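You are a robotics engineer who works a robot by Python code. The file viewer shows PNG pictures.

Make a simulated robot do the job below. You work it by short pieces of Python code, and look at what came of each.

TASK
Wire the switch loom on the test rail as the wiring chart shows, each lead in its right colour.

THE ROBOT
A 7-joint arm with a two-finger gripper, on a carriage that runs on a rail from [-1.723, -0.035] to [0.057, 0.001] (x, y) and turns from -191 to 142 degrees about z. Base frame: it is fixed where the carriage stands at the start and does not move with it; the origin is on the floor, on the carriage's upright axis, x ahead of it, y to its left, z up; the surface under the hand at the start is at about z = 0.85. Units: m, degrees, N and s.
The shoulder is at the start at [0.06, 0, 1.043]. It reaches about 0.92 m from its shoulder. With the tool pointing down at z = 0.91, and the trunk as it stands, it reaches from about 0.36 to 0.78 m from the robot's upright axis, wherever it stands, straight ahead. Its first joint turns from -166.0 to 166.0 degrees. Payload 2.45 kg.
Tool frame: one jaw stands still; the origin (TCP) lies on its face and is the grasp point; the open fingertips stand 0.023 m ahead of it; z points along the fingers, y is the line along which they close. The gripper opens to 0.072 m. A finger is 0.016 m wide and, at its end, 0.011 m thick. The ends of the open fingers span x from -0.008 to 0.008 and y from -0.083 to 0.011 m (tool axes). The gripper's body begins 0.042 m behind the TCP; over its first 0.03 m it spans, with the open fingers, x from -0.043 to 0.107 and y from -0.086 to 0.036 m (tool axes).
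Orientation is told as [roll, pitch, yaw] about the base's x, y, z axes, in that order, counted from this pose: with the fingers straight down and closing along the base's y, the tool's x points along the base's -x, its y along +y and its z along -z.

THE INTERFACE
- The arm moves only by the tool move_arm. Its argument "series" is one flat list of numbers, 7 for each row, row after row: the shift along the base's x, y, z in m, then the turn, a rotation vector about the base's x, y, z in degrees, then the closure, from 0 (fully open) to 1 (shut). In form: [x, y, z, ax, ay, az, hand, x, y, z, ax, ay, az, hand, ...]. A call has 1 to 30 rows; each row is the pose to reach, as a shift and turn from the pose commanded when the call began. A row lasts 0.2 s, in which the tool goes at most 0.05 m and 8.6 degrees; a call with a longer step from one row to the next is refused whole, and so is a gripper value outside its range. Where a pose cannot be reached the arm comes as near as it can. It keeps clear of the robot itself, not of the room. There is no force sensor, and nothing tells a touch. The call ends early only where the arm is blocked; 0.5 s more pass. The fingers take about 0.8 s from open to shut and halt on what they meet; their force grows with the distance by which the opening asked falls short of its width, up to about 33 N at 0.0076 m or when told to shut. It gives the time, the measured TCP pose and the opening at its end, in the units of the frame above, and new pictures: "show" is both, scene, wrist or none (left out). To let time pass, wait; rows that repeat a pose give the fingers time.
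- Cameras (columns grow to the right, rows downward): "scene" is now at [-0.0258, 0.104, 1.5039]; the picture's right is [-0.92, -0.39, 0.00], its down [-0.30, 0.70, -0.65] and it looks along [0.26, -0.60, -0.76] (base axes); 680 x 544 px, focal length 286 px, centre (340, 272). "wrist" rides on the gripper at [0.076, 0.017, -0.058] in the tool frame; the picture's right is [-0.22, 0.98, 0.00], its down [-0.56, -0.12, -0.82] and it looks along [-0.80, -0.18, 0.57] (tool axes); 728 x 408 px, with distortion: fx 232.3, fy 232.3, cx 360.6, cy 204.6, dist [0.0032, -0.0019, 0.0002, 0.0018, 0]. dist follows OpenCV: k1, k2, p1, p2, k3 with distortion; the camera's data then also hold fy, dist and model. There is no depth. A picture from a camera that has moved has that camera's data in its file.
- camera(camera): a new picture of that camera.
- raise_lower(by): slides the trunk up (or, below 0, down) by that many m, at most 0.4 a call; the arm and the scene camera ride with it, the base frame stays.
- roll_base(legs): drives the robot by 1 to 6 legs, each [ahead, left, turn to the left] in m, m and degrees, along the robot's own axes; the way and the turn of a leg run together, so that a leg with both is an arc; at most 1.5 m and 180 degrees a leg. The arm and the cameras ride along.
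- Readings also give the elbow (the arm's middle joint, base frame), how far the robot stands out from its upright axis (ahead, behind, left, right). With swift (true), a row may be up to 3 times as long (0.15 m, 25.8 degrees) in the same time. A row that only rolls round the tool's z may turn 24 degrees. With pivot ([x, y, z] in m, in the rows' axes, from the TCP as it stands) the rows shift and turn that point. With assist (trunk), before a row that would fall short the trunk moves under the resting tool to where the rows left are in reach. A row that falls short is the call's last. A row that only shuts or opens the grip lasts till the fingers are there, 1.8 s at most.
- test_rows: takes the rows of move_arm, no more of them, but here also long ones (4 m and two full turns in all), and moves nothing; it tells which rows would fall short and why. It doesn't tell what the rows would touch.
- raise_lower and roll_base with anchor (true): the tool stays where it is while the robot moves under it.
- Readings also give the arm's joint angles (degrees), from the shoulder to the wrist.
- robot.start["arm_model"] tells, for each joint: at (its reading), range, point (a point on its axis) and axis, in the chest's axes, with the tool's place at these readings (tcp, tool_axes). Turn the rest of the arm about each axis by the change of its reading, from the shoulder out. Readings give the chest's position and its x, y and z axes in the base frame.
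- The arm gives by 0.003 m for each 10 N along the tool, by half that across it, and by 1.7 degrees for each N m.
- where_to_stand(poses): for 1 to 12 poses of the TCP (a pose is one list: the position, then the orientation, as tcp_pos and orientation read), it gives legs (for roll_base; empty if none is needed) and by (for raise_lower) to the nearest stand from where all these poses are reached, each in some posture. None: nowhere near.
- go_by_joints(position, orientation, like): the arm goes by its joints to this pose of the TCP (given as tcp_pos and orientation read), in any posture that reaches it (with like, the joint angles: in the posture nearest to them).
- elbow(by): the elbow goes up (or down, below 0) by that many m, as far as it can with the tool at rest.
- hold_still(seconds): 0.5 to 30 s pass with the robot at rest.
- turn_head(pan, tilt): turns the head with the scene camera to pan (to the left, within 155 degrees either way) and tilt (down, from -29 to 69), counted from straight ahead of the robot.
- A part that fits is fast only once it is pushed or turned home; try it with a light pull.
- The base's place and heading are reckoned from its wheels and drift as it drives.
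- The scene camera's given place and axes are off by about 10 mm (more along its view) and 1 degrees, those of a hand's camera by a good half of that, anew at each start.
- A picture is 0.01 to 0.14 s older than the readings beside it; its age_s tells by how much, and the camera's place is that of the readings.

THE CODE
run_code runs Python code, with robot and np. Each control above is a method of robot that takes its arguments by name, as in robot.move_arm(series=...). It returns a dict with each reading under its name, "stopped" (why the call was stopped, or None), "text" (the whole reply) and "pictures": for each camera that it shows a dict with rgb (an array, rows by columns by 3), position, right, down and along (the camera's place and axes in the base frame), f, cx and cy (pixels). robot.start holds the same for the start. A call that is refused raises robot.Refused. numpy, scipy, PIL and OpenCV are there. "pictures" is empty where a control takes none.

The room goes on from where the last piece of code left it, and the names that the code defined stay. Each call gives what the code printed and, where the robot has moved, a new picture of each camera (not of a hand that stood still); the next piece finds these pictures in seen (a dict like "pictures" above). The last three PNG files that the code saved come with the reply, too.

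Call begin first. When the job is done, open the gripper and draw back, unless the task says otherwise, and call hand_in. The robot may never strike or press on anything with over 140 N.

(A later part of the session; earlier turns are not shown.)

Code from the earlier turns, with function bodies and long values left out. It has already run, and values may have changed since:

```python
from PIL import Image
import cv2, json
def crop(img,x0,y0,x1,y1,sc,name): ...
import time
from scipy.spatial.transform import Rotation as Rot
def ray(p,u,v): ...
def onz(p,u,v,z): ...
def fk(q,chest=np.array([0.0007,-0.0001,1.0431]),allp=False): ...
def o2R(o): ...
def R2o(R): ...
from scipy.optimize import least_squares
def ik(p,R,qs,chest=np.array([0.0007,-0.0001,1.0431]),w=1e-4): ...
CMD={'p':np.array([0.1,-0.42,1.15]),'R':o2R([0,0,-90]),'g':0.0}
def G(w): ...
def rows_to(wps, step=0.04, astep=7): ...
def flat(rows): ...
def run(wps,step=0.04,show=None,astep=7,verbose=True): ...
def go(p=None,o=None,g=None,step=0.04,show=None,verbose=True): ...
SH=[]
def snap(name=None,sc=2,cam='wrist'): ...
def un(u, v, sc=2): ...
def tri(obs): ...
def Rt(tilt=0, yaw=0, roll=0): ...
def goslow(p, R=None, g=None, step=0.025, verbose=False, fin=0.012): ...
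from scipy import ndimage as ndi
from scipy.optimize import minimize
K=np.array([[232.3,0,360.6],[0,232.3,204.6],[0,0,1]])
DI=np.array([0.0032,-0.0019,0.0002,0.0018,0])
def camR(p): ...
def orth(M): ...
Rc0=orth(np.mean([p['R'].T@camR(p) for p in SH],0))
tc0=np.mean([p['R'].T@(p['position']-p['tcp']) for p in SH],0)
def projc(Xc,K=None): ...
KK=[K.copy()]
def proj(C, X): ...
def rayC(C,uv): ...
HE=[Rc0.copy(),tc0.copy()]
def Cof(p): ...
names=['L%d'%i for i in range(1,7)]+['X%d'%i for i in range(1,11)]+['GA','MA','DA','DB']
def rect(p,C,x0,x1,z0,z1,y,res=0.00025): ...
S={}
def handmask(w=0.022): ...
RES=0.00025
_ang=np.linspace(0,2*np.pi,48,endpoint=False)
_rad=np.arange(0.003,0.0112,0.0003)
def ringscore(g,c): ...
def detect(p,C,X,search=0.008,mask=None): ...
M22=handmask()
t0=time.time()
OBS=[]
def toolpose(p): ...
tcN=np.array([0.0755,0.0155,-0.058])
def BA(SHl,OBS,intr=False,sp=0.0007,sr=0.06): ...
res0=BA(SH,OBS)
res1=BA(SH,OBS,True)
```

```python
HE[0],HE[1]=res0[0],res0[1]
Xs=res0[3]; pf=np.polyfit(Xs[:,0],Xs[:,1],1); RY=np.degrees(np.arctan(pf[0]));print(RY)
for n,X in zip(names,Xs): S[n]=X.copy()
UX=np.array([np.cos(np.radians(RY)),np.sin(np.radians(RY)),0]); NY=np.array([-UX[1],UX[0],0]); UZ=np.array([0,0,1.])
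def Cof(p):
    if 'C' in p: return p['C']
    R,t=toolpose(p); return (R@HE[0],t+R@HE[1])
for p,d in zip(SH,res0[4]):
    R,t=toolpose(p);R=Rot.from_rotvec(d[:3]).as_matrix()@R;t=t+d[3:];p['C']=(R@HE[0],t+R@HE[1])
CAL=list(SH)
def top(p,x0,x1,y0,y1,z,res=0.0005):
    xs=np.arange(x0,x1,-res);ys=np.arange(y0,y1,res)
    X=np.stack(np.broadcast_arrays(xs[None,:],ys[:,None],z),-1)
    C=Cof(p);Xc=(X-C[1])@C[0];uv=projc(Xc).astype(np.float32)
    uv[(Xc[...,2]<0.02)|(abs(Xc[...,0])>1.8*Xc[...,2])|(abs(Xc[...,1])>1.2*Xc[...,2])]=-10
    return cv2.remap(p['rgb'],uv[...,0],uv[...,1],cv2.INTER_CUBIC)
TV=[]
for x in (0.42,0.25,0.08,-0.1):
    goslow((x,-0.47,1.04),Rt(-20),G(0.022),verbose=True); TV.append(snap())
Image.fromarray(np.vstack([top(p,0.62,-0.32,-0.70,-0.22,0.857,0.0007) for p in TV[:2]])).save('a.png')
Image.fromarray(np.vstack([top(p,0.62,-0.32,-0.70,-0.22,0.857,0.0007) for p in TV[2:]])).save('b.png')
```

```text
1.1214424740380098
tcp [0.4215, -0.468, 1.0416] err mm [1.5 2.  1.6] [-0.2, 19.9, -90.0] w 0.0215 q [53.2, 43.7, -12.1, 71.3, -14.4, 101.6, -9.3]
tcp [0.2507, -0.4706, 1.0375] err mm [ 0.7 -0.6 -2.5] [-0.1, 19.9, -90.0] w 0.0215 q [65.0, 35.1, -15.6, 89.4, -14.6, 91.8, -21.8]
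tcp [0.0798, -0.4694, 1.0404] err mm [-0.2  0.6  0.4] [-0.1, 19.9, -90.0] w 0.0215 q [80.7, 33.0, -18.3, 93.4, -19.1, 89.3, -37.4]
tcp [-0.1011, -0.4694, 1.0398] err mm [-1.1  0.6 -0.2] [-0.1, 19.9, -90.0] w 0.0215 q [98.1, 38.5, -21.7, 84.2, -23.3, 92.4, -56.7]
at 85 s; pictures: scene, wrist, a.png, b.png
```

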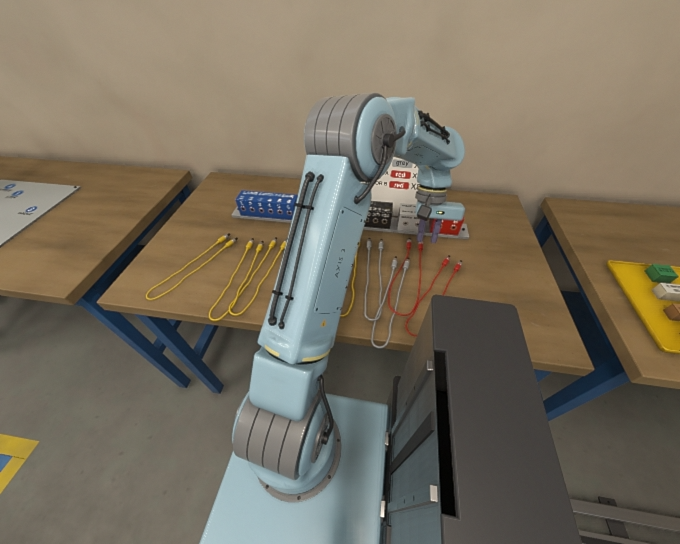

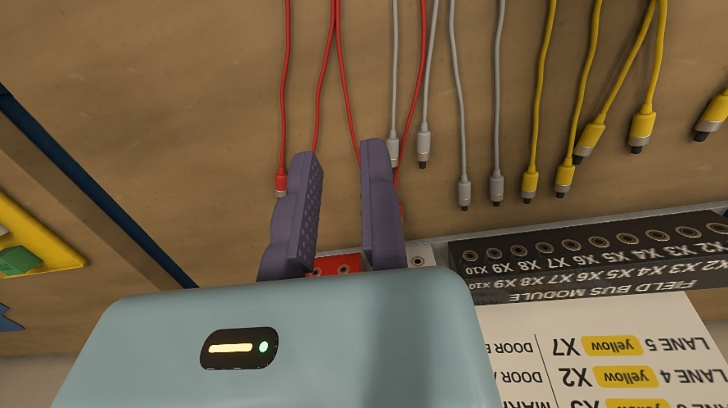

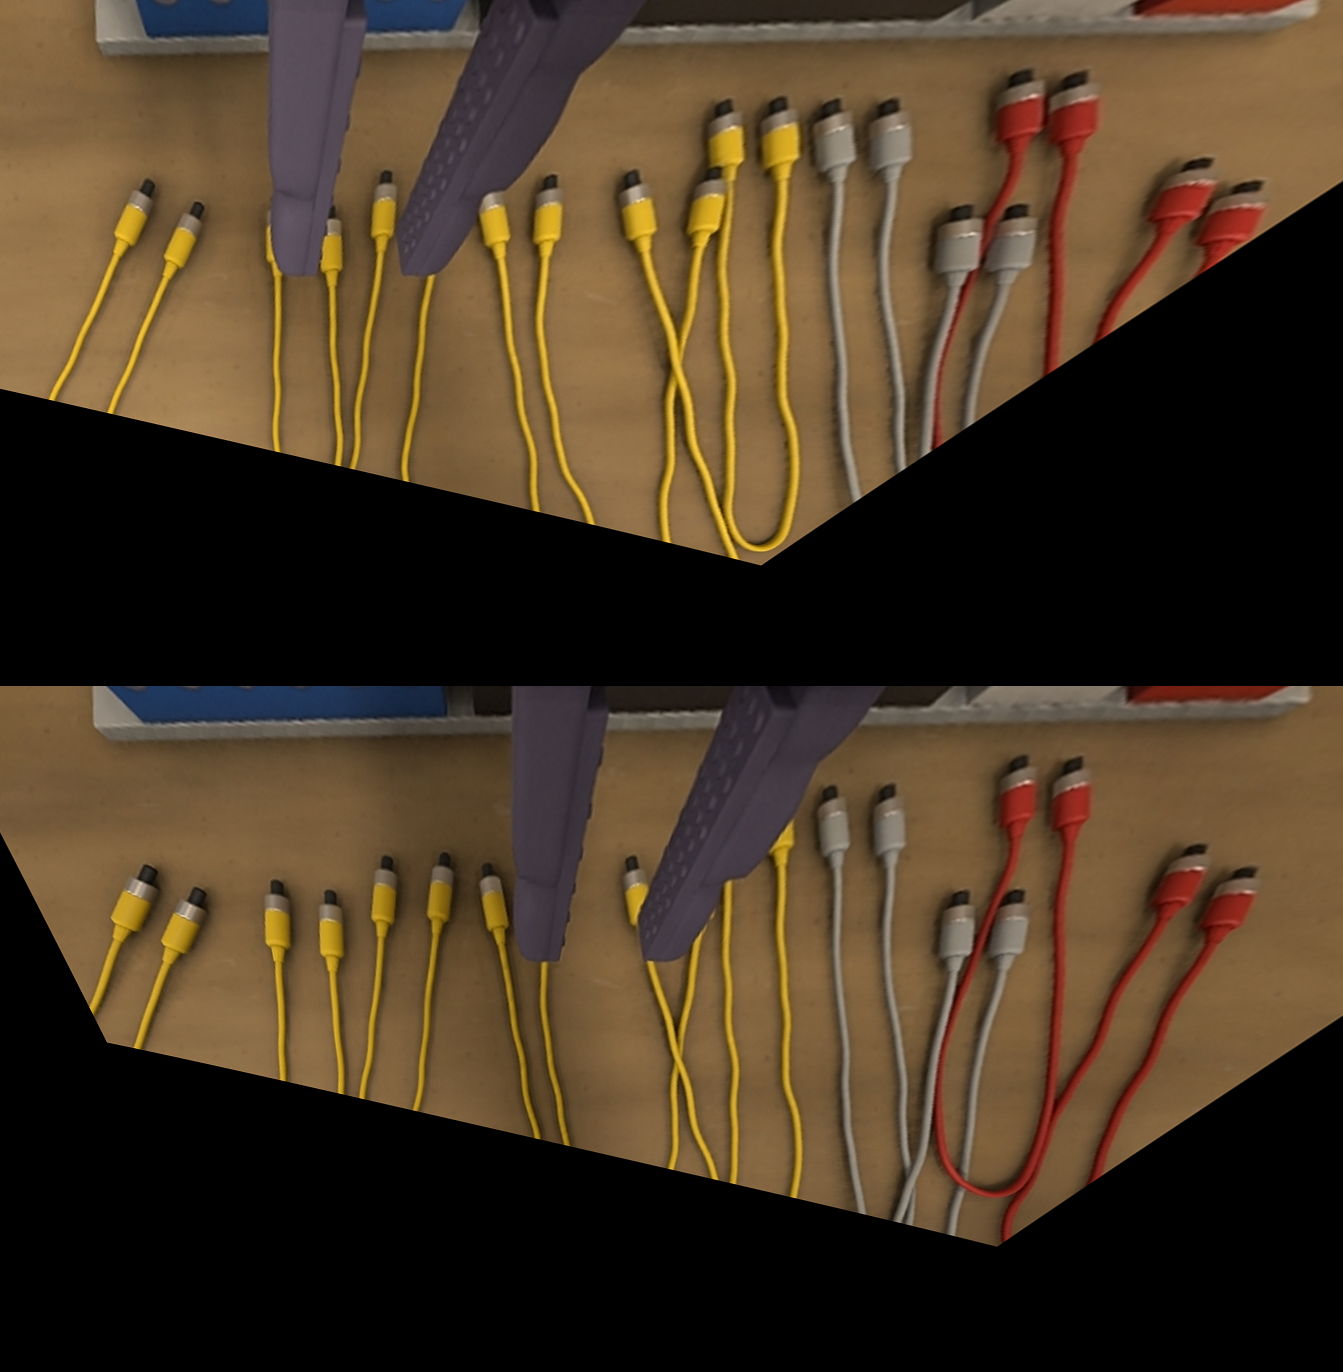

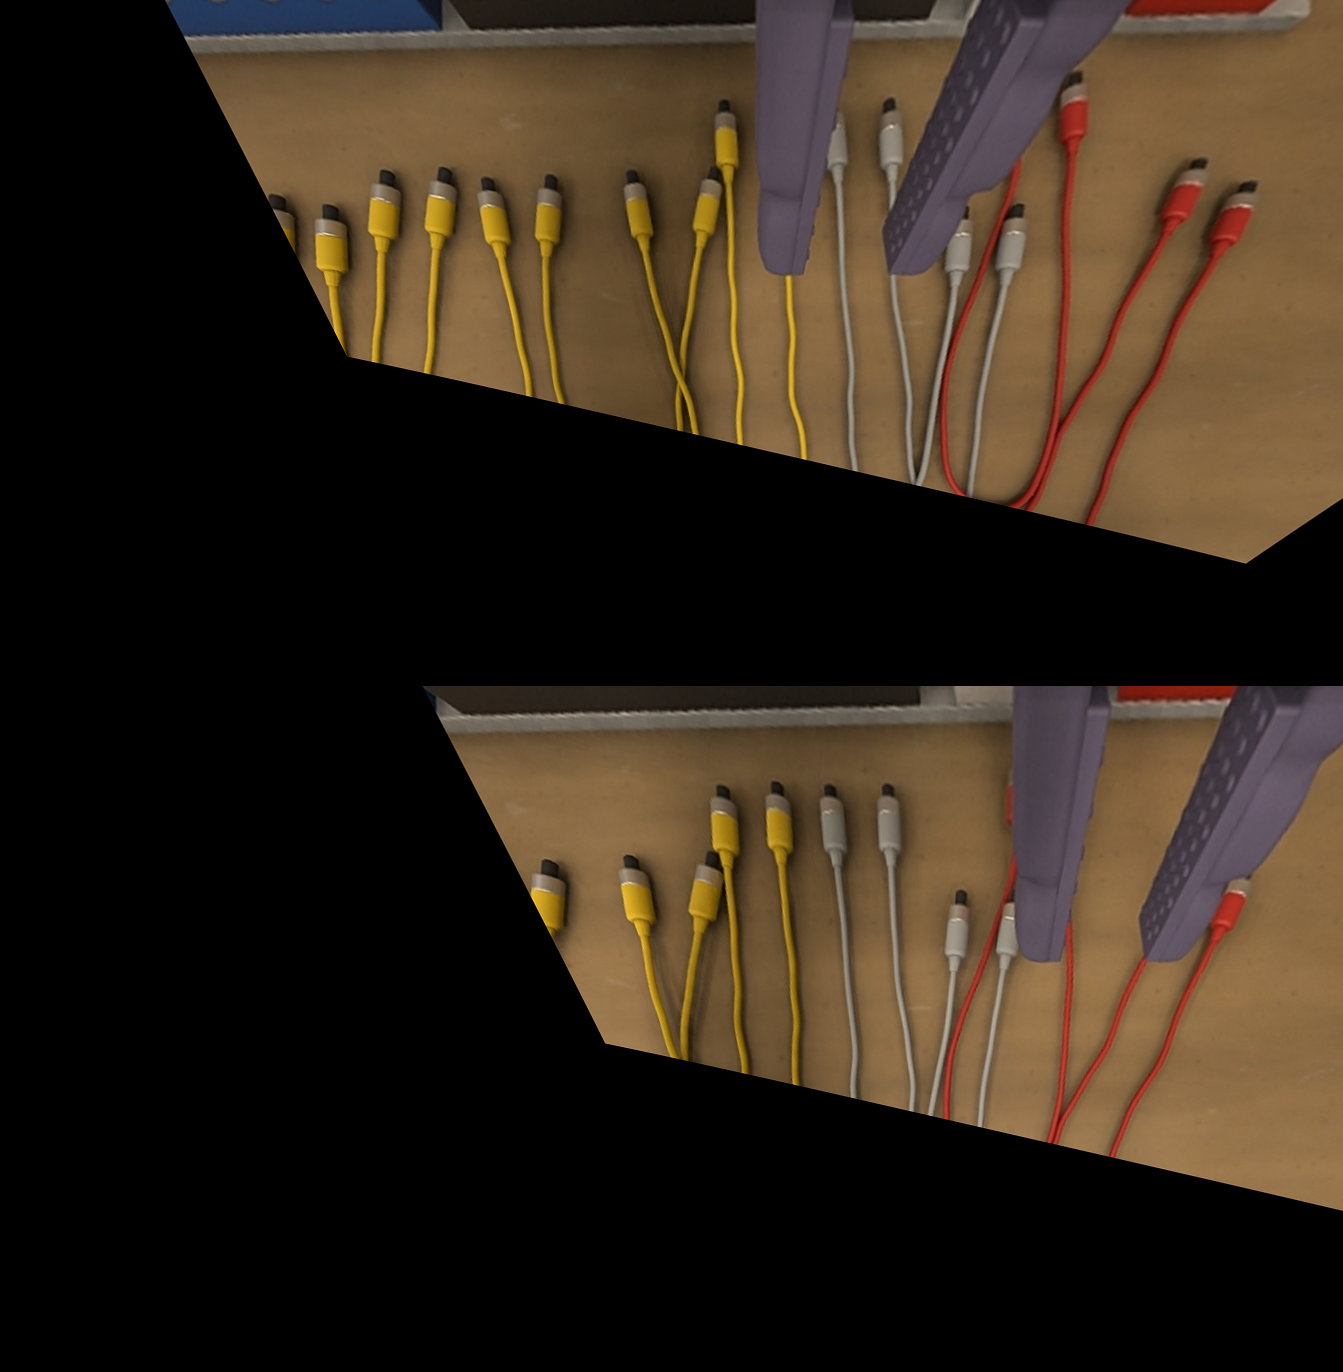

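```python
goslow((0.40,-0.52,1.0),Rt(0),G(0.03))
PV=[]
for p_,R_ in [((0.43,-0.56,0.91),Rt(0)),((0.47,-0.555,0.905),Rt(-12,-20)),((0.37,-0.555,0.905),Rt(-12,15))]:
    goslow(p_,R_,G(0.03),verbose=True); PV.append(snap('abc'[len(PV)]+'.png'))
```

```text
tcp [0.4296, -0.5598, 0.9088] err mm [-0.4  0.2 -1.2] [0.0, 0.0, -90.1] w 0.0295 q [52.7, 56.2, -15.0, 68.9, -3.2, 66.6, 2.3]
tcp [0.47, -0.5534, 0.9045] err mm [ 0.   1.6 -0.5] [-0.1, 11.9, -110.2] w 0.0295 q [53.1, 63.6, -15.9, 53.9, -1.3, 87.0, 14.4]
tcp [0.3696, -0.554, 0.9036] err mm [-0.4  1.  -1.4] [-0.1, 11.9, -74.8] w 0.0295 q [60.2, 57.3, -10.5, 67.4, -11.7, 80.5, -20.3]
at 97 s; pictures: scene, wrist, a.png, b.png, c.png
```

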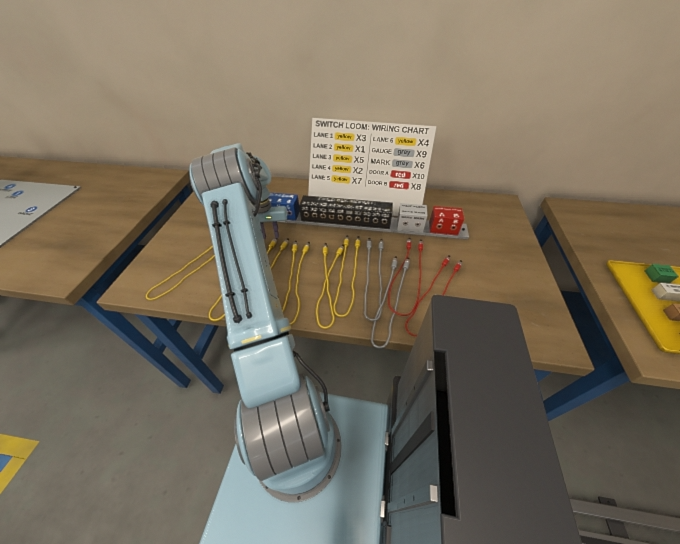

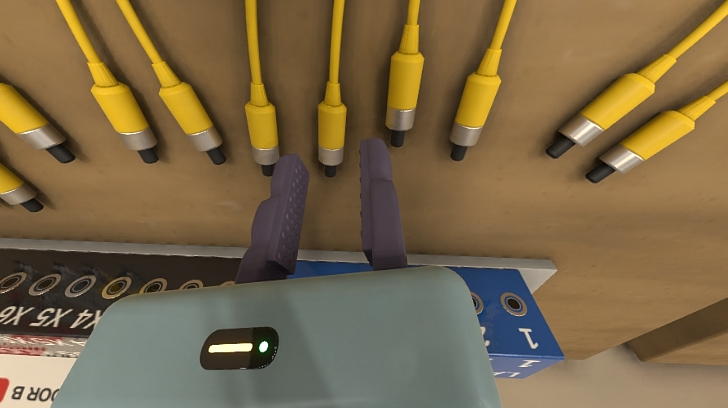

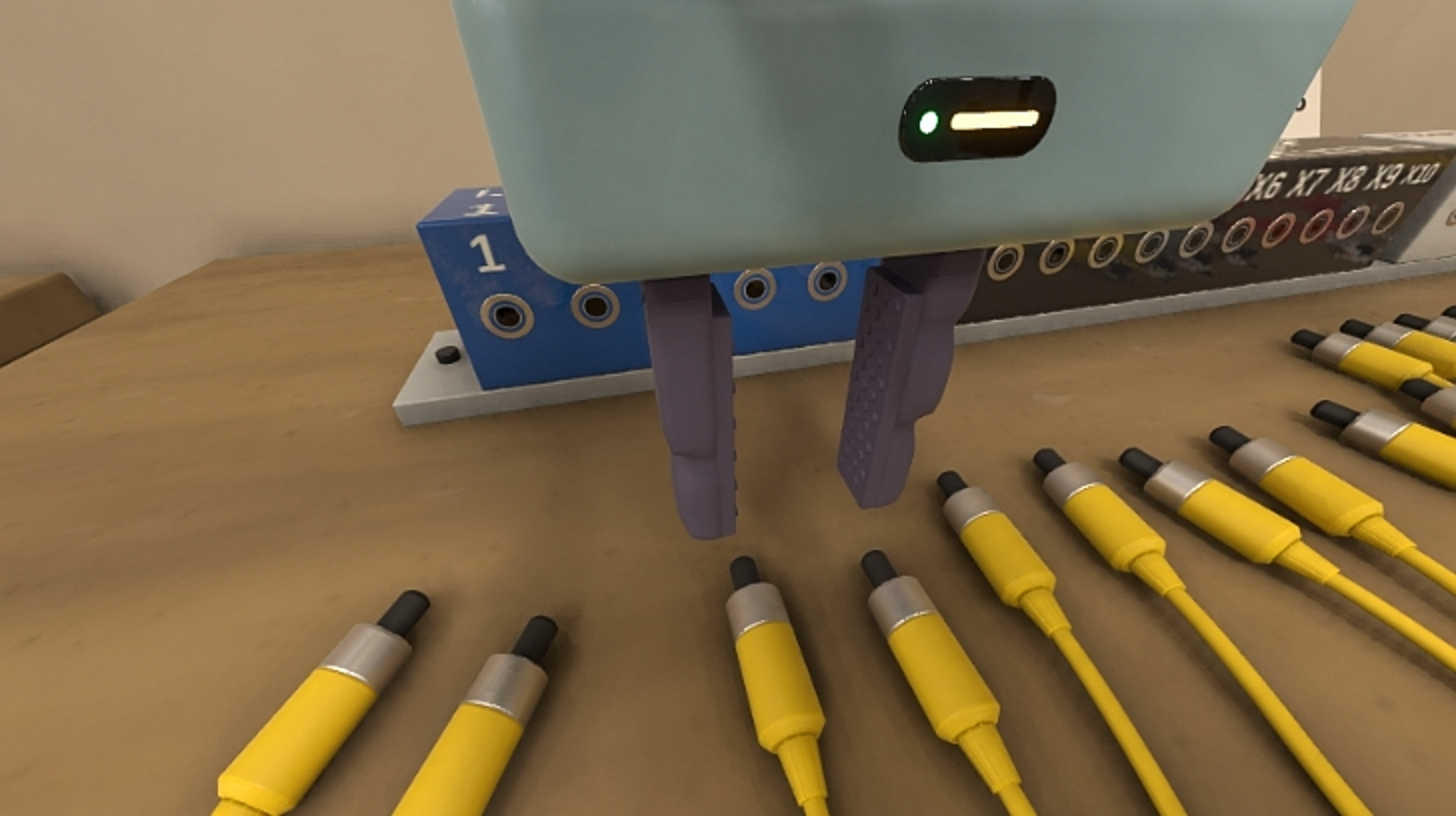

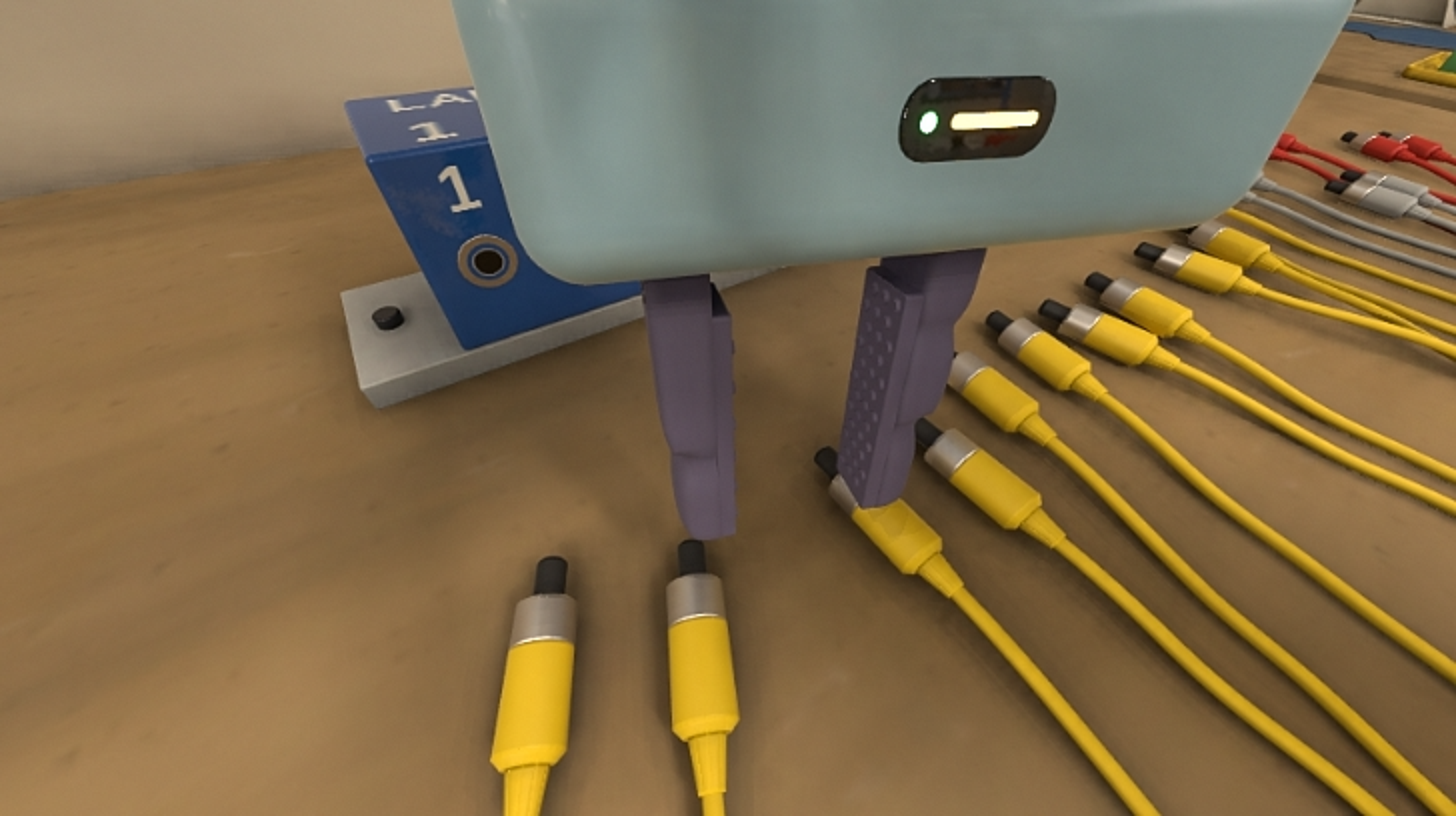

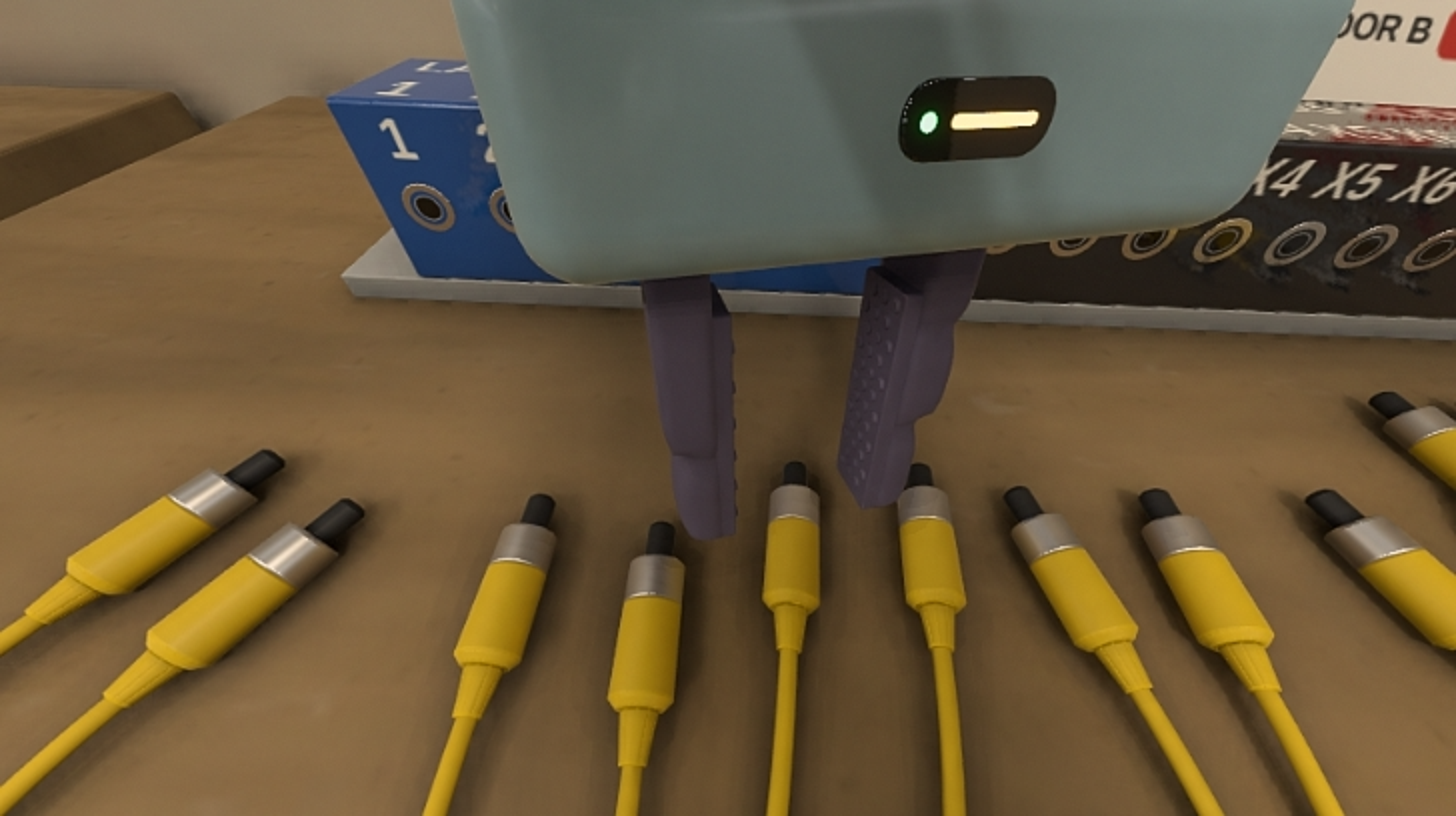

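```python
def fastdetect(p,C,X,search=0.003,mask=None):
    Xc=(X-C[1])@C[0]
    if Xc[2]<0.03 or abs(Xc[0]/Xc[2])>1.6 or abs(Xc[1]/Xc[2])>0.9: return None
    ring=X+0.0098*np.c_[np.cos(_ang),0*_ang,np.sin(_ang)];uv=proj(C,ring)
    if uv[:,0].min()<1 or uv[:,0].max()>726 or uv[:,1].min()<1 or uv[:,1].max()>406: return None
    if mask is not None and mask[uv[:,1].round().astype(int),uv[:,0].round().astype(int)].any(): return None
    return detect(p,C,X,search,mask)
def localize(p,skip=(),verbose=False):
    p.pop('C',None); C=Cof(p); M=handmask(p['w']); ob=[]
    for n in sorted(names,key=lambda n:np.linalg.norm(S[n]-C[1])):
        if n in skip or np.linalg.norm(S[n]-C[1])>0.36 or len(ob)>=8: continue
        d=fastdetect(p,C,S[n],0.0024,M)
        if d is not None and d[1]>0.7: ob.append((n,d[0]))
    R,t=toolpose(p)
    def cam(x):
        Rr=Rot.from_rotvec(x[:3]).as_matrix()@R;tt=t+x[3:];return Rr,tt,(Rr@HE[0],tt+Rr@HE[1])
    x=np.zeros(6);e=np.zeros(1)
    if ob:
        X=np.array([S[n] for n,_ in ob]);uv=np.array([u for _,u in ob])
        r_=least_squares(lambda x:np.r_[((proj(cam(x)[2],X)-uv)/0.06).ravel(),x[:3]/np.radians(0.04),x[3:]/0.0006],x,loss='soft_l1',f_scale=2,x_scale=1e-3);x=r_.x;e=r_.fun[:-6]*0.06
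    p['Rl'],p['tl'],p['C']=cam(x);p['nob']=len(ob)
    if verbose: print('loc',[n for n,_ in ob],'res',abs(e).max().round(2),'tool-cmd mm',((p['tl']-p['cmd']['p'])*1e3).round(2))
    return p
for p in PV+TV: localize(p,verbose=True)
SHP=dict(rt=0.0037,Lt=0.012,rs=0.007,Ls=0.023,rb=0.00725,Lb=0.046)
def dirv(yaw,pitch): # pointing direction of the plug: yaw 0 = -y, pitch>0 tip up
    return np.array([np.sin(yaw)*np.cos(pitch),-np.cos(yaw)*np.cos(pitch),np.sin(pitch)])
def plugpts(C,T,d,sh):
    # returns 3D edge points, tangents, kind
    v=C[1]-T; vp=v-(v@d)*d; D=np.linalg.norm(vp); e1=vp/D; e2=np.cross(d,e1)
    P_=[];Tn=[];kd=[]
    def side(s0,s1,r,n,k):
        ca=r/D;sa=np.sqrt(1-ca*ca)
        for sg in (1,-1):
            for s_ in np.linspace(s0,s1,n): P_.append(T-d*s_+r*(ca*e1+sg*sa*e2));Tn.append(d);kd.append(k)
    def arc(s_,r,a0,n,k):
        for a in np.linspace(-a0,a0,n): P_.append(T-d*s_+r*(np.cos(a)*e1+np.sin(a)*e2));Tn.append(-np.sin(a)*e1+np.cos(a)*e2);kd.append(k)
    side(0.0015,sh['Lt']-0.002,sh['rt'],6,0)
    arc(0.0005,sh['rt']-0.0002,0.9,5,1)
    arc(sh['Lt'],sh['rs'],1.1,9,2)
    side(sh['Lt']+0.001,sh['Ls']-0.001,sh['rs'],5,3)
    arc(sh['Ls'],sh['rb'],1.1,9,4)
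    side(sh['Ls']+0.002,sh['Lb']-0.002,sh['rb'],10,5)
    P_=np.array(P_);Tn=np.array(Tn);kd=np.array(kd)
    # occlusion of the pin by the sleeve
    vis=np.ones(len(P_),bool)
    for i in np.where(kd<=1)[0]:
        w=C[1]-P_[i];den=w@d
        if den<0:
            lam=((T-d*sh['Lt']-P_[i])@d)/den; Q=P_[i]+lam*w-(T-d*sh['Lt'])
            vis[i]=np.linalg.norm(Q)>sh['rs']+0.0005
    return P_,Tn,kd,vis
def feat(p):
    if 'F' not in p:
        im=p['rgb'].astype(np.float32); lab=cv2.cvtColor(im/255,cv2.COLOR_RGB2Lab)
        p['F']=[ndi.gaussian_filter(lab[...,k],0.5)*w for k,w in enumerate((1,1.3,1.3))]
    return p['F']
def edges(p,C,T,d,sh,rng,mask=None):
    P_,Tn,kd,vis=plugpts(C,T,d,sh); uv=proj(C,P_);tg=proj(C,P_+Tn*1e-4)-uv;tg/=np.linalg.norm(tg,axis=1)[:,None];nr=np.c_[-tg[:,1],tg[:,0]]
    ok=vis&(uv[:,0]>3)&(uv[:,0]<724)&(uv[:,1]>3)&(uv[:,1]<404)
    if mask is not None:
        ii=np.clip(uv.round().astype(int),0,[727,407]);ok&=mask[ii[:,1],ii[:,0]]==0
    o=np.arange(-rng,rng+.01,0.1);Q=uv[:,None,:]+o[None,:,None]*nr[:,None,:]
    g=0
    for k,F in enumerate(feat(p)):
        a=ndi.map_coordinates(F,[Q[...,1]+0.5*nr[:,None,1],Q[...,0]+0.5*nr[:,None,0]],order=1)-ndi.map_coordinates(F,[Q[...,1]-0.5*nr[:,None,1],Q[...,0]-0.5*nr[:,None,0]],order=1)
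        if k==0: a=a*np.where(kd==4,0.15,1)[:,None]
        g=g+a*a
    g=ndi.gaussian_filter1d(np.sqrt(g),3,axis=1);j=g.argmax(1);gm=g.max(1)
    ok&=(j>0)&(j<len(o)-1)&(gm>2.0)
    return uv+o[j][:,None]*nr,nr,ok,np.minimum(gm/8,1)
def fitplug(views,x0,prior=None,rngs=(4,3,2,1.5,1.5),sh=None,verbose=True):
    # x: tip xyz, yaw, pitch ; prior: sigmas
    sh=sh or SHP;x=np.array(x0,float);prior=np.array([.01,.01,.01,.3,.3] if prior is None else prior)
    for rng in rngs:
        E=[edges(p,Cof(p),x[:3],dirv(*x[3:]),sh,rng,p.get('mask',None) if 'mask' in p else handmask(p['w'])) for p in views]
        def f(y):
            o=[]
            for p,(q,nr,ok,w) in zip(views,E):
                uv=proj(Cof(p),plugpts(Cof(p),y[:3],dirv(*y[3:]),sh)[0]);o.append((((uv-q)*nr).sum(1)*w)[ok]/0.3)
            return np.r_[np.concatenate(o),(y-x0)/prior]
        r_=least_squares(f,x,loss='cauchy',f_scale=1.5,x_scale=[1e-3]*3+[.02]*2);x=r_.x
    if verbose: print('plug tip',x[:3].round(4),'yaw,pitch',np.degrees(x[3:]).round(1),'n',len(r_.fun)-5,'med px',(np.median(abs(r_.fun[:-5]))*0.3).round(2))
    return x
def overlay(p,xs,name=None,sc=5,box=None,extra=(),half=70):
    C=Cof(p);pts=[]
    for x in xs:
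        P_,_,kd,vis=plugpts(C,x[:3],dirv(*x[3:]),SHP);pts.append(proj(C,P_[vis]))
    pts=np.vstack(pts) if pts else np.zeros((0,2))
    if box is None:
        c=pts.mean(0);box=(int(c[0]-half),int(c[1]-half),int(c[0]+half),int(c[1]+half))
    im=np.array(Image.fromarray(p['rgb']).crop(box).resize(((box[2]-box[0])*sc,(box[3]-box[1])*sc),Image.BICUBIC))
    for u,v in pts: cv2.circle(im,(int(round((u-box[0]+.5)*sc-.5)),int(round((v-box[1]+.5)*sc-.5))),2,(0,255,255),-1)
    for X in extra:
        for u,v in proj(C,np.atleast_2d(X)): cv2.circle(im,(int(round((u-box[0]+.5)*sc-.5)),int(round((v-box[1]+.5)*sc-.5))),2,(0,255,0),-1)
    im=im[::-1,::-1]
    if name: Image.fromarray(im).save(name)
    return im
def fromtop(u,v,u2,v2,x0=0.62,y0=-0.70,res=0.0007,z=0.8572):
    T=np.array([x0-u*res,y0+v*res,z]);B=np.array([x0-u2*res,y0+v2*res,z]);d=T-B
    return np.r_[T,np.arctan2(d[0],-d[1]),0]
ini=[fromtop(151,181,125,242),fromtop(200,203,175,263),fromtop(277,195,278,262),fromtop(330,205,331,272),fromtop(387,171,382,238),fromtop(444,168,438,234)]
fits=[fitplug(PV,x,rngs=(5,4,3,2,2)) for x in ini]
Image.fromarray(np.vstack([np.hstack([overlay(p,[fits[k]],sc=4,half=60) for p in PV]) for k in (0,3)])).save('a.png')
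```

```text
loc ['L1'] res 0.0 tool-cmd mm [-0.62 -0.35 -0.85]
loc ['L1'] res 0.0 tool-cmd mm [-0.06  0.82  0.4 ]
loc ['L1', 'X5', 'X6'] res 0.01 tool-cmd mm [-0.02  0.15 -0.67]
loc ['L2', 'L1'] res 0.07 tool-cmd mm [0.42 0.9  2.34]
loc ['L6', 'L5'] res 0.01 tool-cmd mm [-0.08 -0.59 -1.55]
loc ['X5', 'X4'] res 0.02 tool-cmd mm [-0.17  0.26  0.86]
loc ['X10'] res 0.01 tool-cmd mm [-0.7   0.9  -0.21]
plug tip [ 0.5143 -0.5745  0.8567] yaw,pitch [-24.7   0.1] n 180 med px 0.45
plug tip [ 0.4796 -0.5588  0.8572] yaw,pitch [-24.8   0.6] n 175 med px 0.38
plug tip [ 0.4264 -0.5641  0.8565] yaw,pitch [ 1.1 -0.5] n 159 med px 0.4
plug tip [ 0.3892 -0.557   0.8569] yaw,pitch [ 2. -0.] n 169 med px 0.41
plug tip [ 0.3493 -0.581   0.8565] yaw,pitch [-4.  -0.3] n 157 med px 0.41
plug tip [ 0.3092 -0.5825  0.8573] yaw,pitch [-6.2  0. ] n 167 med px 0.31
at 97 s; pictures: a.png
```

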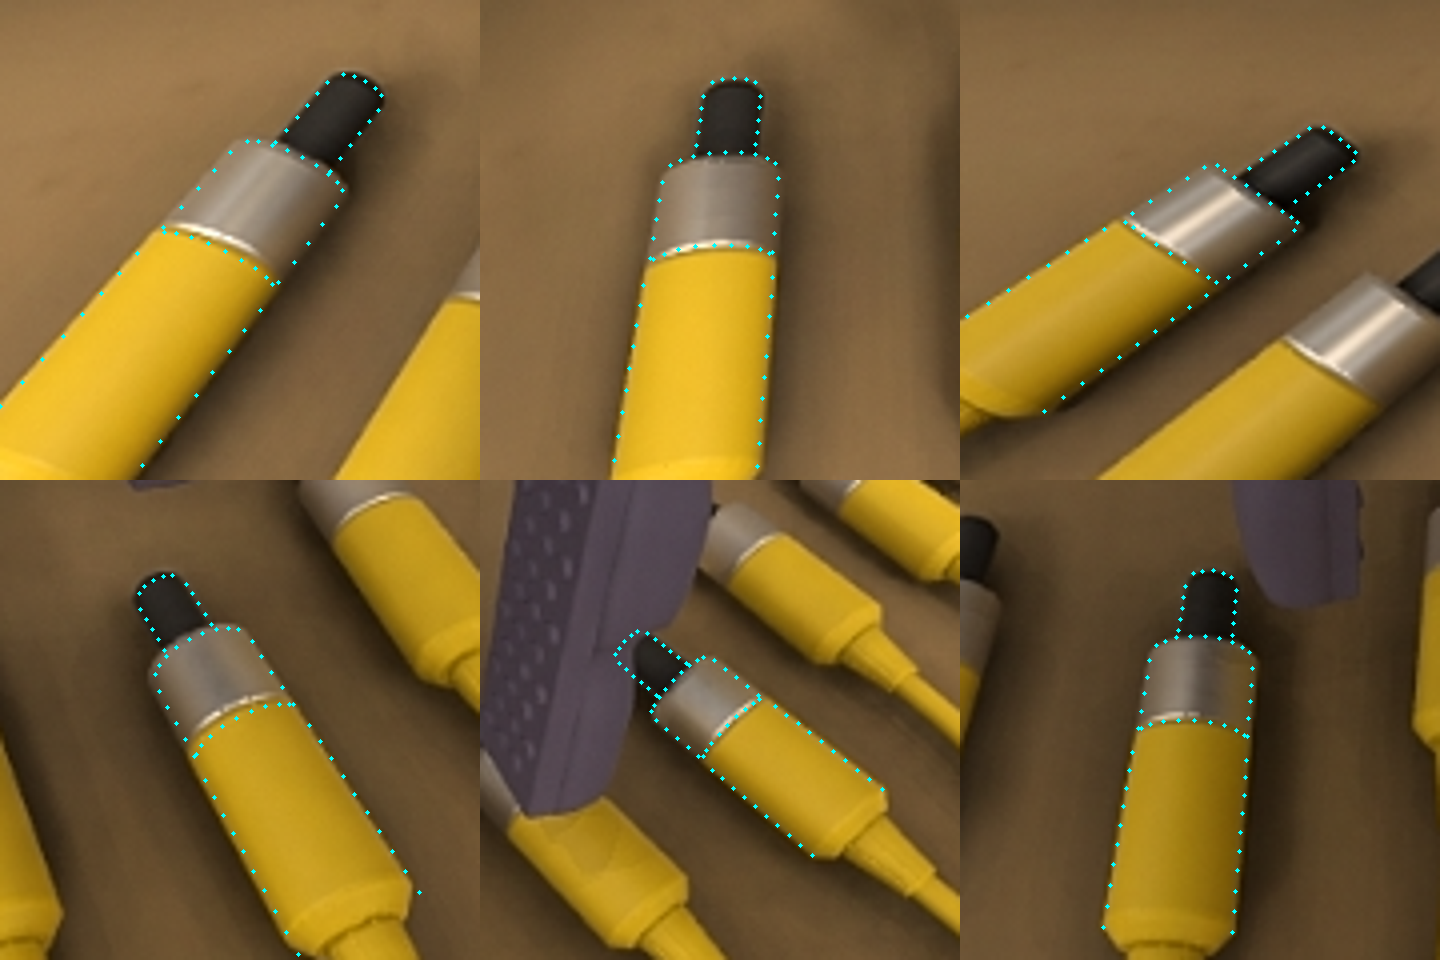

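```python
keys=['rt','Lt','rs','Ls','rb']
fx=np.array(fits);sh=dict(SHP);dc=np.zeros((3,3))
for rng in (3,2,2,1.5,1.5):
    Cs=[(Cof(p)[0],Cof(p)[1]+dc[i]) for i,p in enumerate(PV)]
    E=[[edges(p,C,x[:3],dirv(*x[3:]),sh,rng,handmask(p['w'])) for p,C in zip(PV,Cs)] for x in fx]
    def f(y):
        s2=dict(sh);s2.update(zip(keys,y[:5]));d_=y[5:14].reshape(3,3);o=[]
        for k,x in enumerate(y[14:].reshape(-1,5)):
            for i,p in enumerate(PV):
                C=(Cof(p)[0],Cof(p)[1]+d_[i]);q,nr,ok,w=E[k][i]
                o.append((((proj(C,plugpts(C,x[:3],dirv(*x[3:]),s2)[0])-q)*nr).sum(1)*w)[ok]/0.3)
        return np.r_[np.concatenate(o),d_.ravel()/0.0004]
    r_=least_squares(f,np.r_[[sh[k] for k in keys],dc.ravel(),fx.ravel()],loss='cauchy',f_scale=1.5,x_scale='jac',max_nfev=15)
    y=r_.x;sh.update(zip(keys,y[:5]));dc=y[5:14].reshape(3,3);fx=y[14:].reshape(-1,5)
print({k:round(v,5) for k,v in sh.items()},(dc*1e3).round(2),np.median(abs(r_.fun))*.3)
print(np.c_[fx[:,:3].round(4),np.degrees(fx[:,3:]).round(1)])
SHP.update(sh);SHP['Lb']=0.0445
# finger model overlay
p=PV[2];R,t=p['Rl'],p['tl']
pts=[]
for yy in (0,-p['w']):
    for xx in (-0.008,0.008):
        for zz in np.arange(-0.02,0.0231,0.001): pts.append((xx,yy,zz))
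    for xx in np.arange(-0.008,0.008,0.001): pts.append((xx,yy,0.023))
overlay(p,[],'a.png',8,(225,120,425,290),extra=[t+np.array(pts)@R.T]);
Image.fromarray(rect(CAL[13],Cof(CAL[13]),0.52,0.405,0.93,0.845,-0.671,0.0001)).save('b.png')
```

```text
{'rt': np.float64(0.00382), 'Lt': np.float64(0.01214), 'rs': np.float64(0.00734), 'Ls': np.float64(0.02298), 'rb': np.float64(0.00744), 'Lb': 0.046} [[-0.17  0.95  0.35]
 [ 0.06 -0.43 -0.22]
 [ 0.1   0.01 -0.07]] 0.10239738587653252
[[  0.5145  -0.5746   0.8564 -24.6     -0.    ]
 [  0.4799  -0.5587   0.8564 -24.5     -0.3   ]
 [  0.4264  -0.5639   0.8565   1.1     -0.4   ]
 [  0.389   -0.557    0.8566   1.8     -0.4   ]
 [  0.3489  -0.5809   0.8564  -4.6     -0.5   ]
 [  0.3086  -0.5826   0.8566  -7.      -0.5   ]]
at 97 s; pictures: a.png, b.png
```

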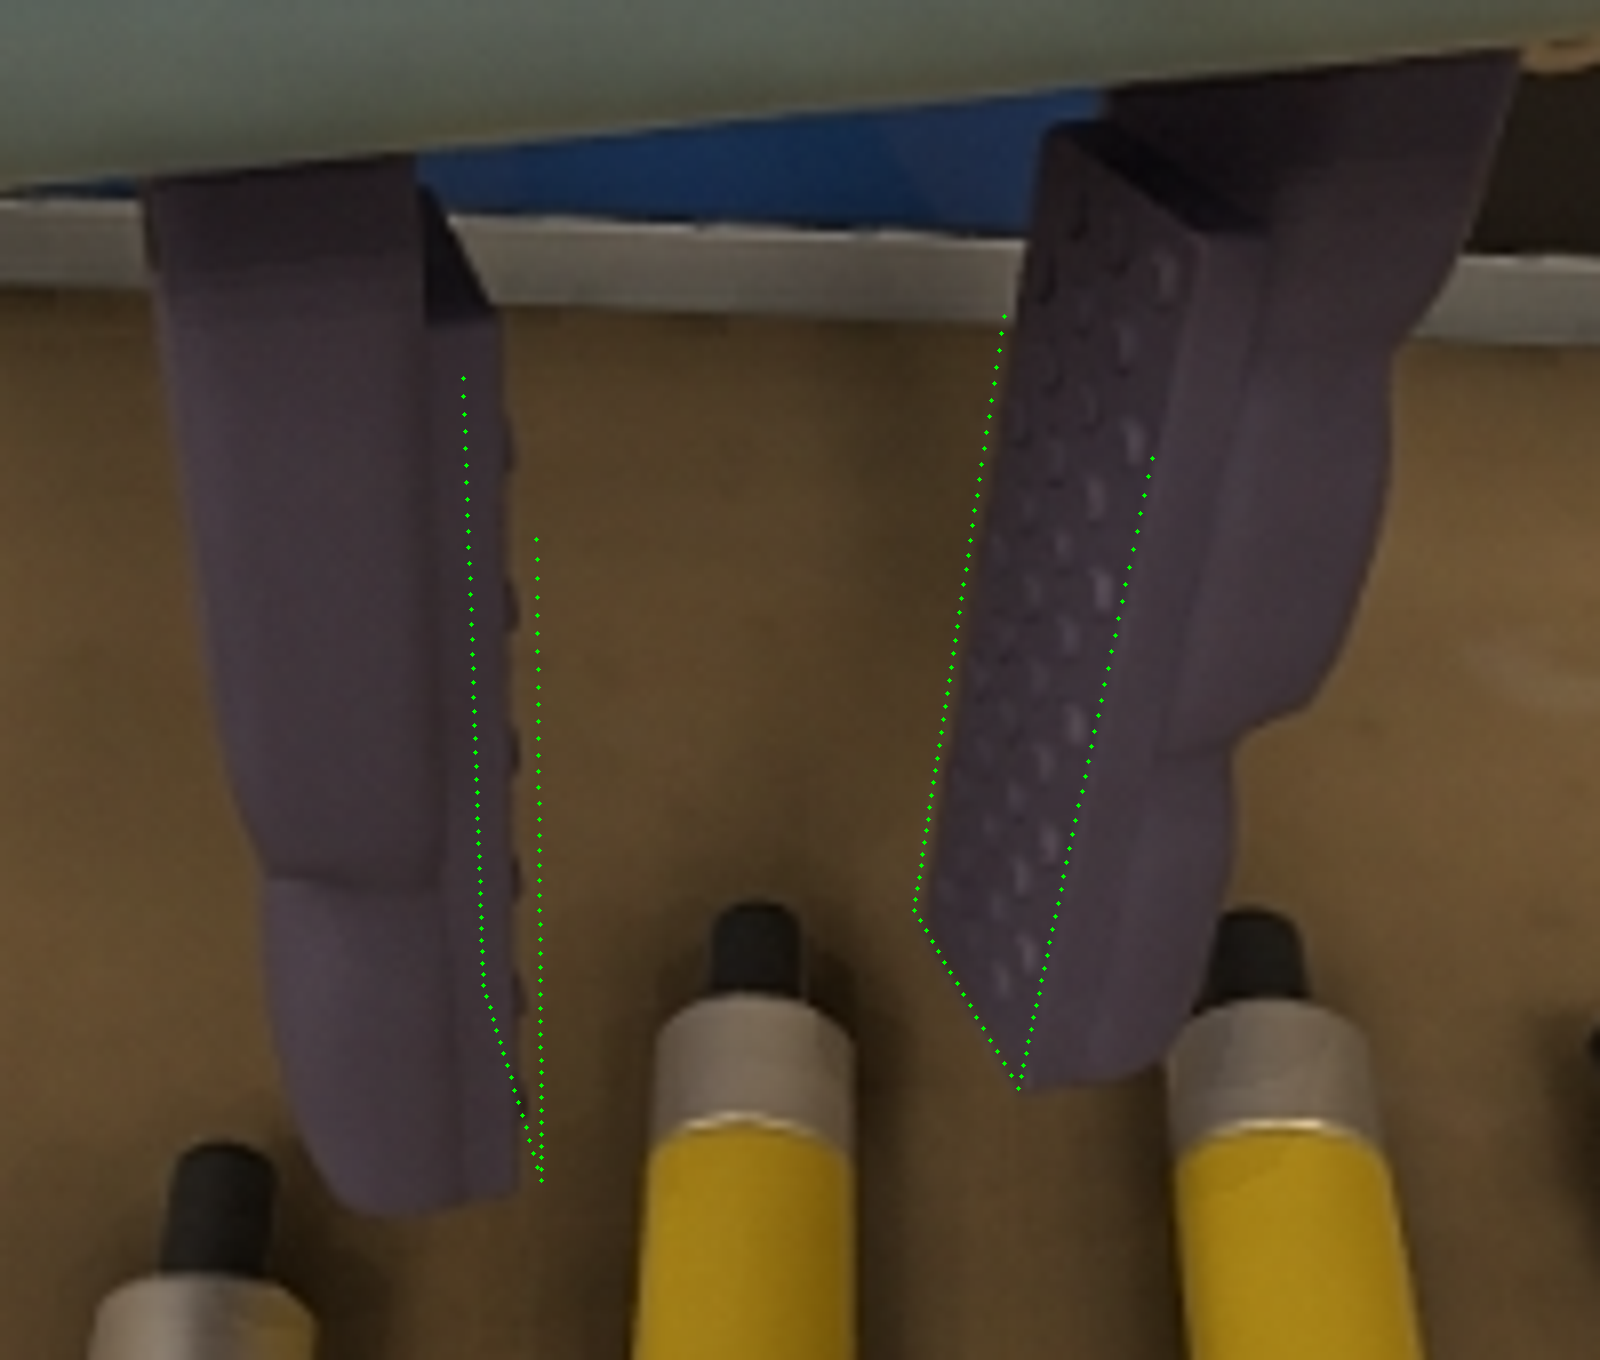

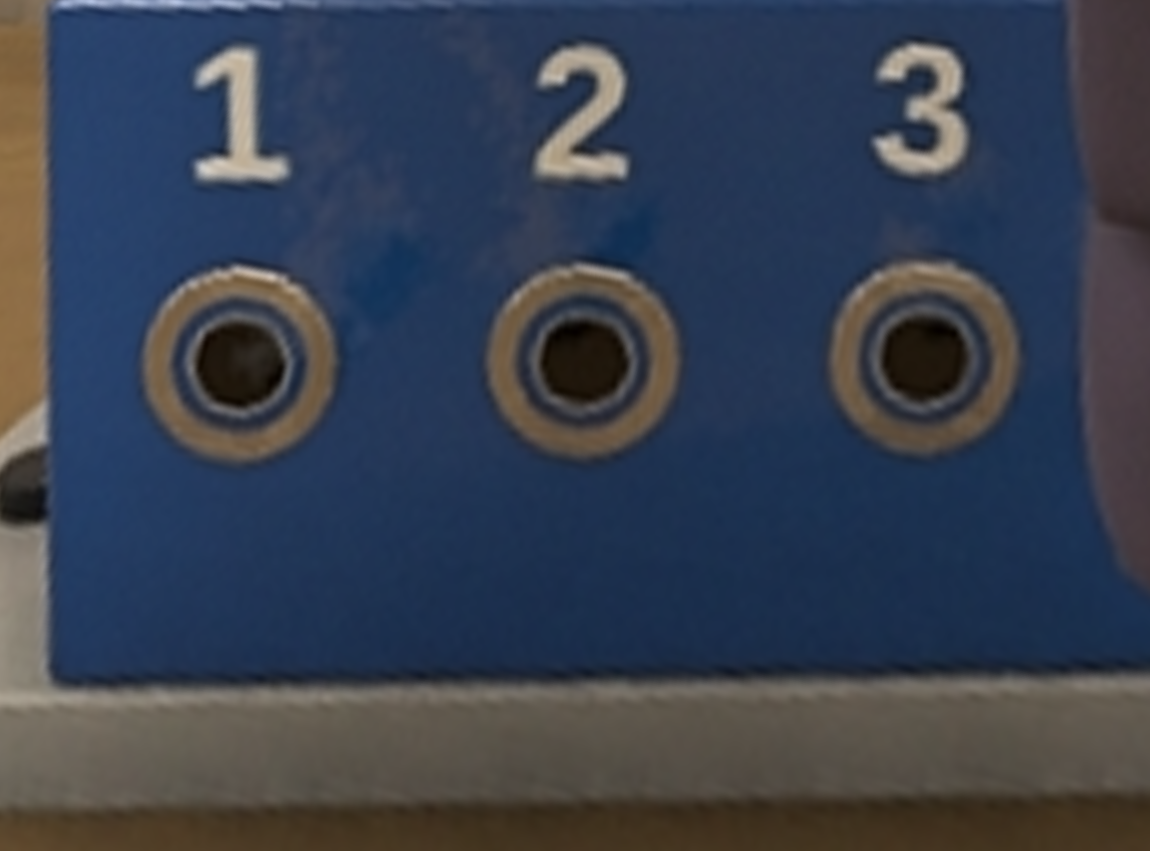

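```python
ZP=0.8565; TILT=12; SG=0.034; DZ=0.0180
def fixedmask():
    m=np.zeros((408,728),np.uint8)
    for P_ in [[(440,0),(1370,0),(1250,215),(1190,240),(640,290),(560,290),(510,240)],[(636,275),(738,275),(740,540),(685,546),(660,480)]]:
        cv2.fillPoly(m,[np.array([un(u,v) for u,v in P_]).round().astype(np.int32)],1)
    return m
MF=fixedmask()
def grasp_pose(x,gap=0.0,sg=None,tilt=None):
    sg=SG if sg is None else sg; tilt=TILT if tilt is None else tilt
    R=Rt(tilt,np.degrees(x[3]));d=dirv(x[3],x[4]);c=x[:3]-d*sg
    t=c-R[:,2]*DZ/np.cos(np.radians(tilt))+R[:,1]*(0.0075+gap)
    return t,R
def view(p,name='a.png',xs=(),sc=2):
    im=np.array(Image.fromarray(p['rgb']).resize((728*sc,408*sc),Image.BICUBIC));C=Cof(p)
    for x in xs:
        P_,_,kd,vis=plugpts(C,x[:3],dirv(*x[3:]),SHP)
        for u,v in proj(C,P_[vis]): cv2.circle(im,(int(round((u+.5)*sc-.5)),int(round((v+.5)*sc-.5))),1,(0,255,255),-1)
    Image.fromarray(im[::-1,::-1]).save(name)
USED={}
def loc(p,verbose=True): return localize(p,skip=USED,verbose=verbose)
def hover(x,w=0.024,h=0.035,zt=None):
    t,R=grasp_pose(x,0.0025)
    t=t+[0,0,h]-dirv(x[3],0)*0.0
    zt=max(t[2],0.945) if zt is None else zt
    if np.linalg.norm((t-CMD['p'])[:2])>0.03:
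        run([(np.r_[CMD['p'][:2],max(zt,CMD['p'][2])],CMD['R'],CMD['g'],0.02),(np.r_[t[:2],zt],R,G(w),0.03)],verbose=False)
    goslow(t,R,G(w))
    p=loc(snap())
    x2=fitplug([p],np.r_[x[:2],ZP,x[3],0],prior=[.01,.01,.0002,.3,.01],rngs=(5,4,3,2,1.5))
    view(p,'a.png',[x2]);overlay(p,[x2],'b.png',6,half=60)
    return x2,p
x=fromtop(487,178,497,243)
x,p=hover(x)
```

```text
loc ['L5', 'L4', 'L3', 'X5', 'L2', 'X6', 'X7', 'L1'] res 0.07 tool-cmd mm [-0.79 -0.71  1.27]
plug tip [ 0.2793 -0.5755  0.8566] yaw,pitch [10.2 -0.2] n 48 med px 0.1
at 100 s; pictures: scene, wrist, a.png, b.png
```

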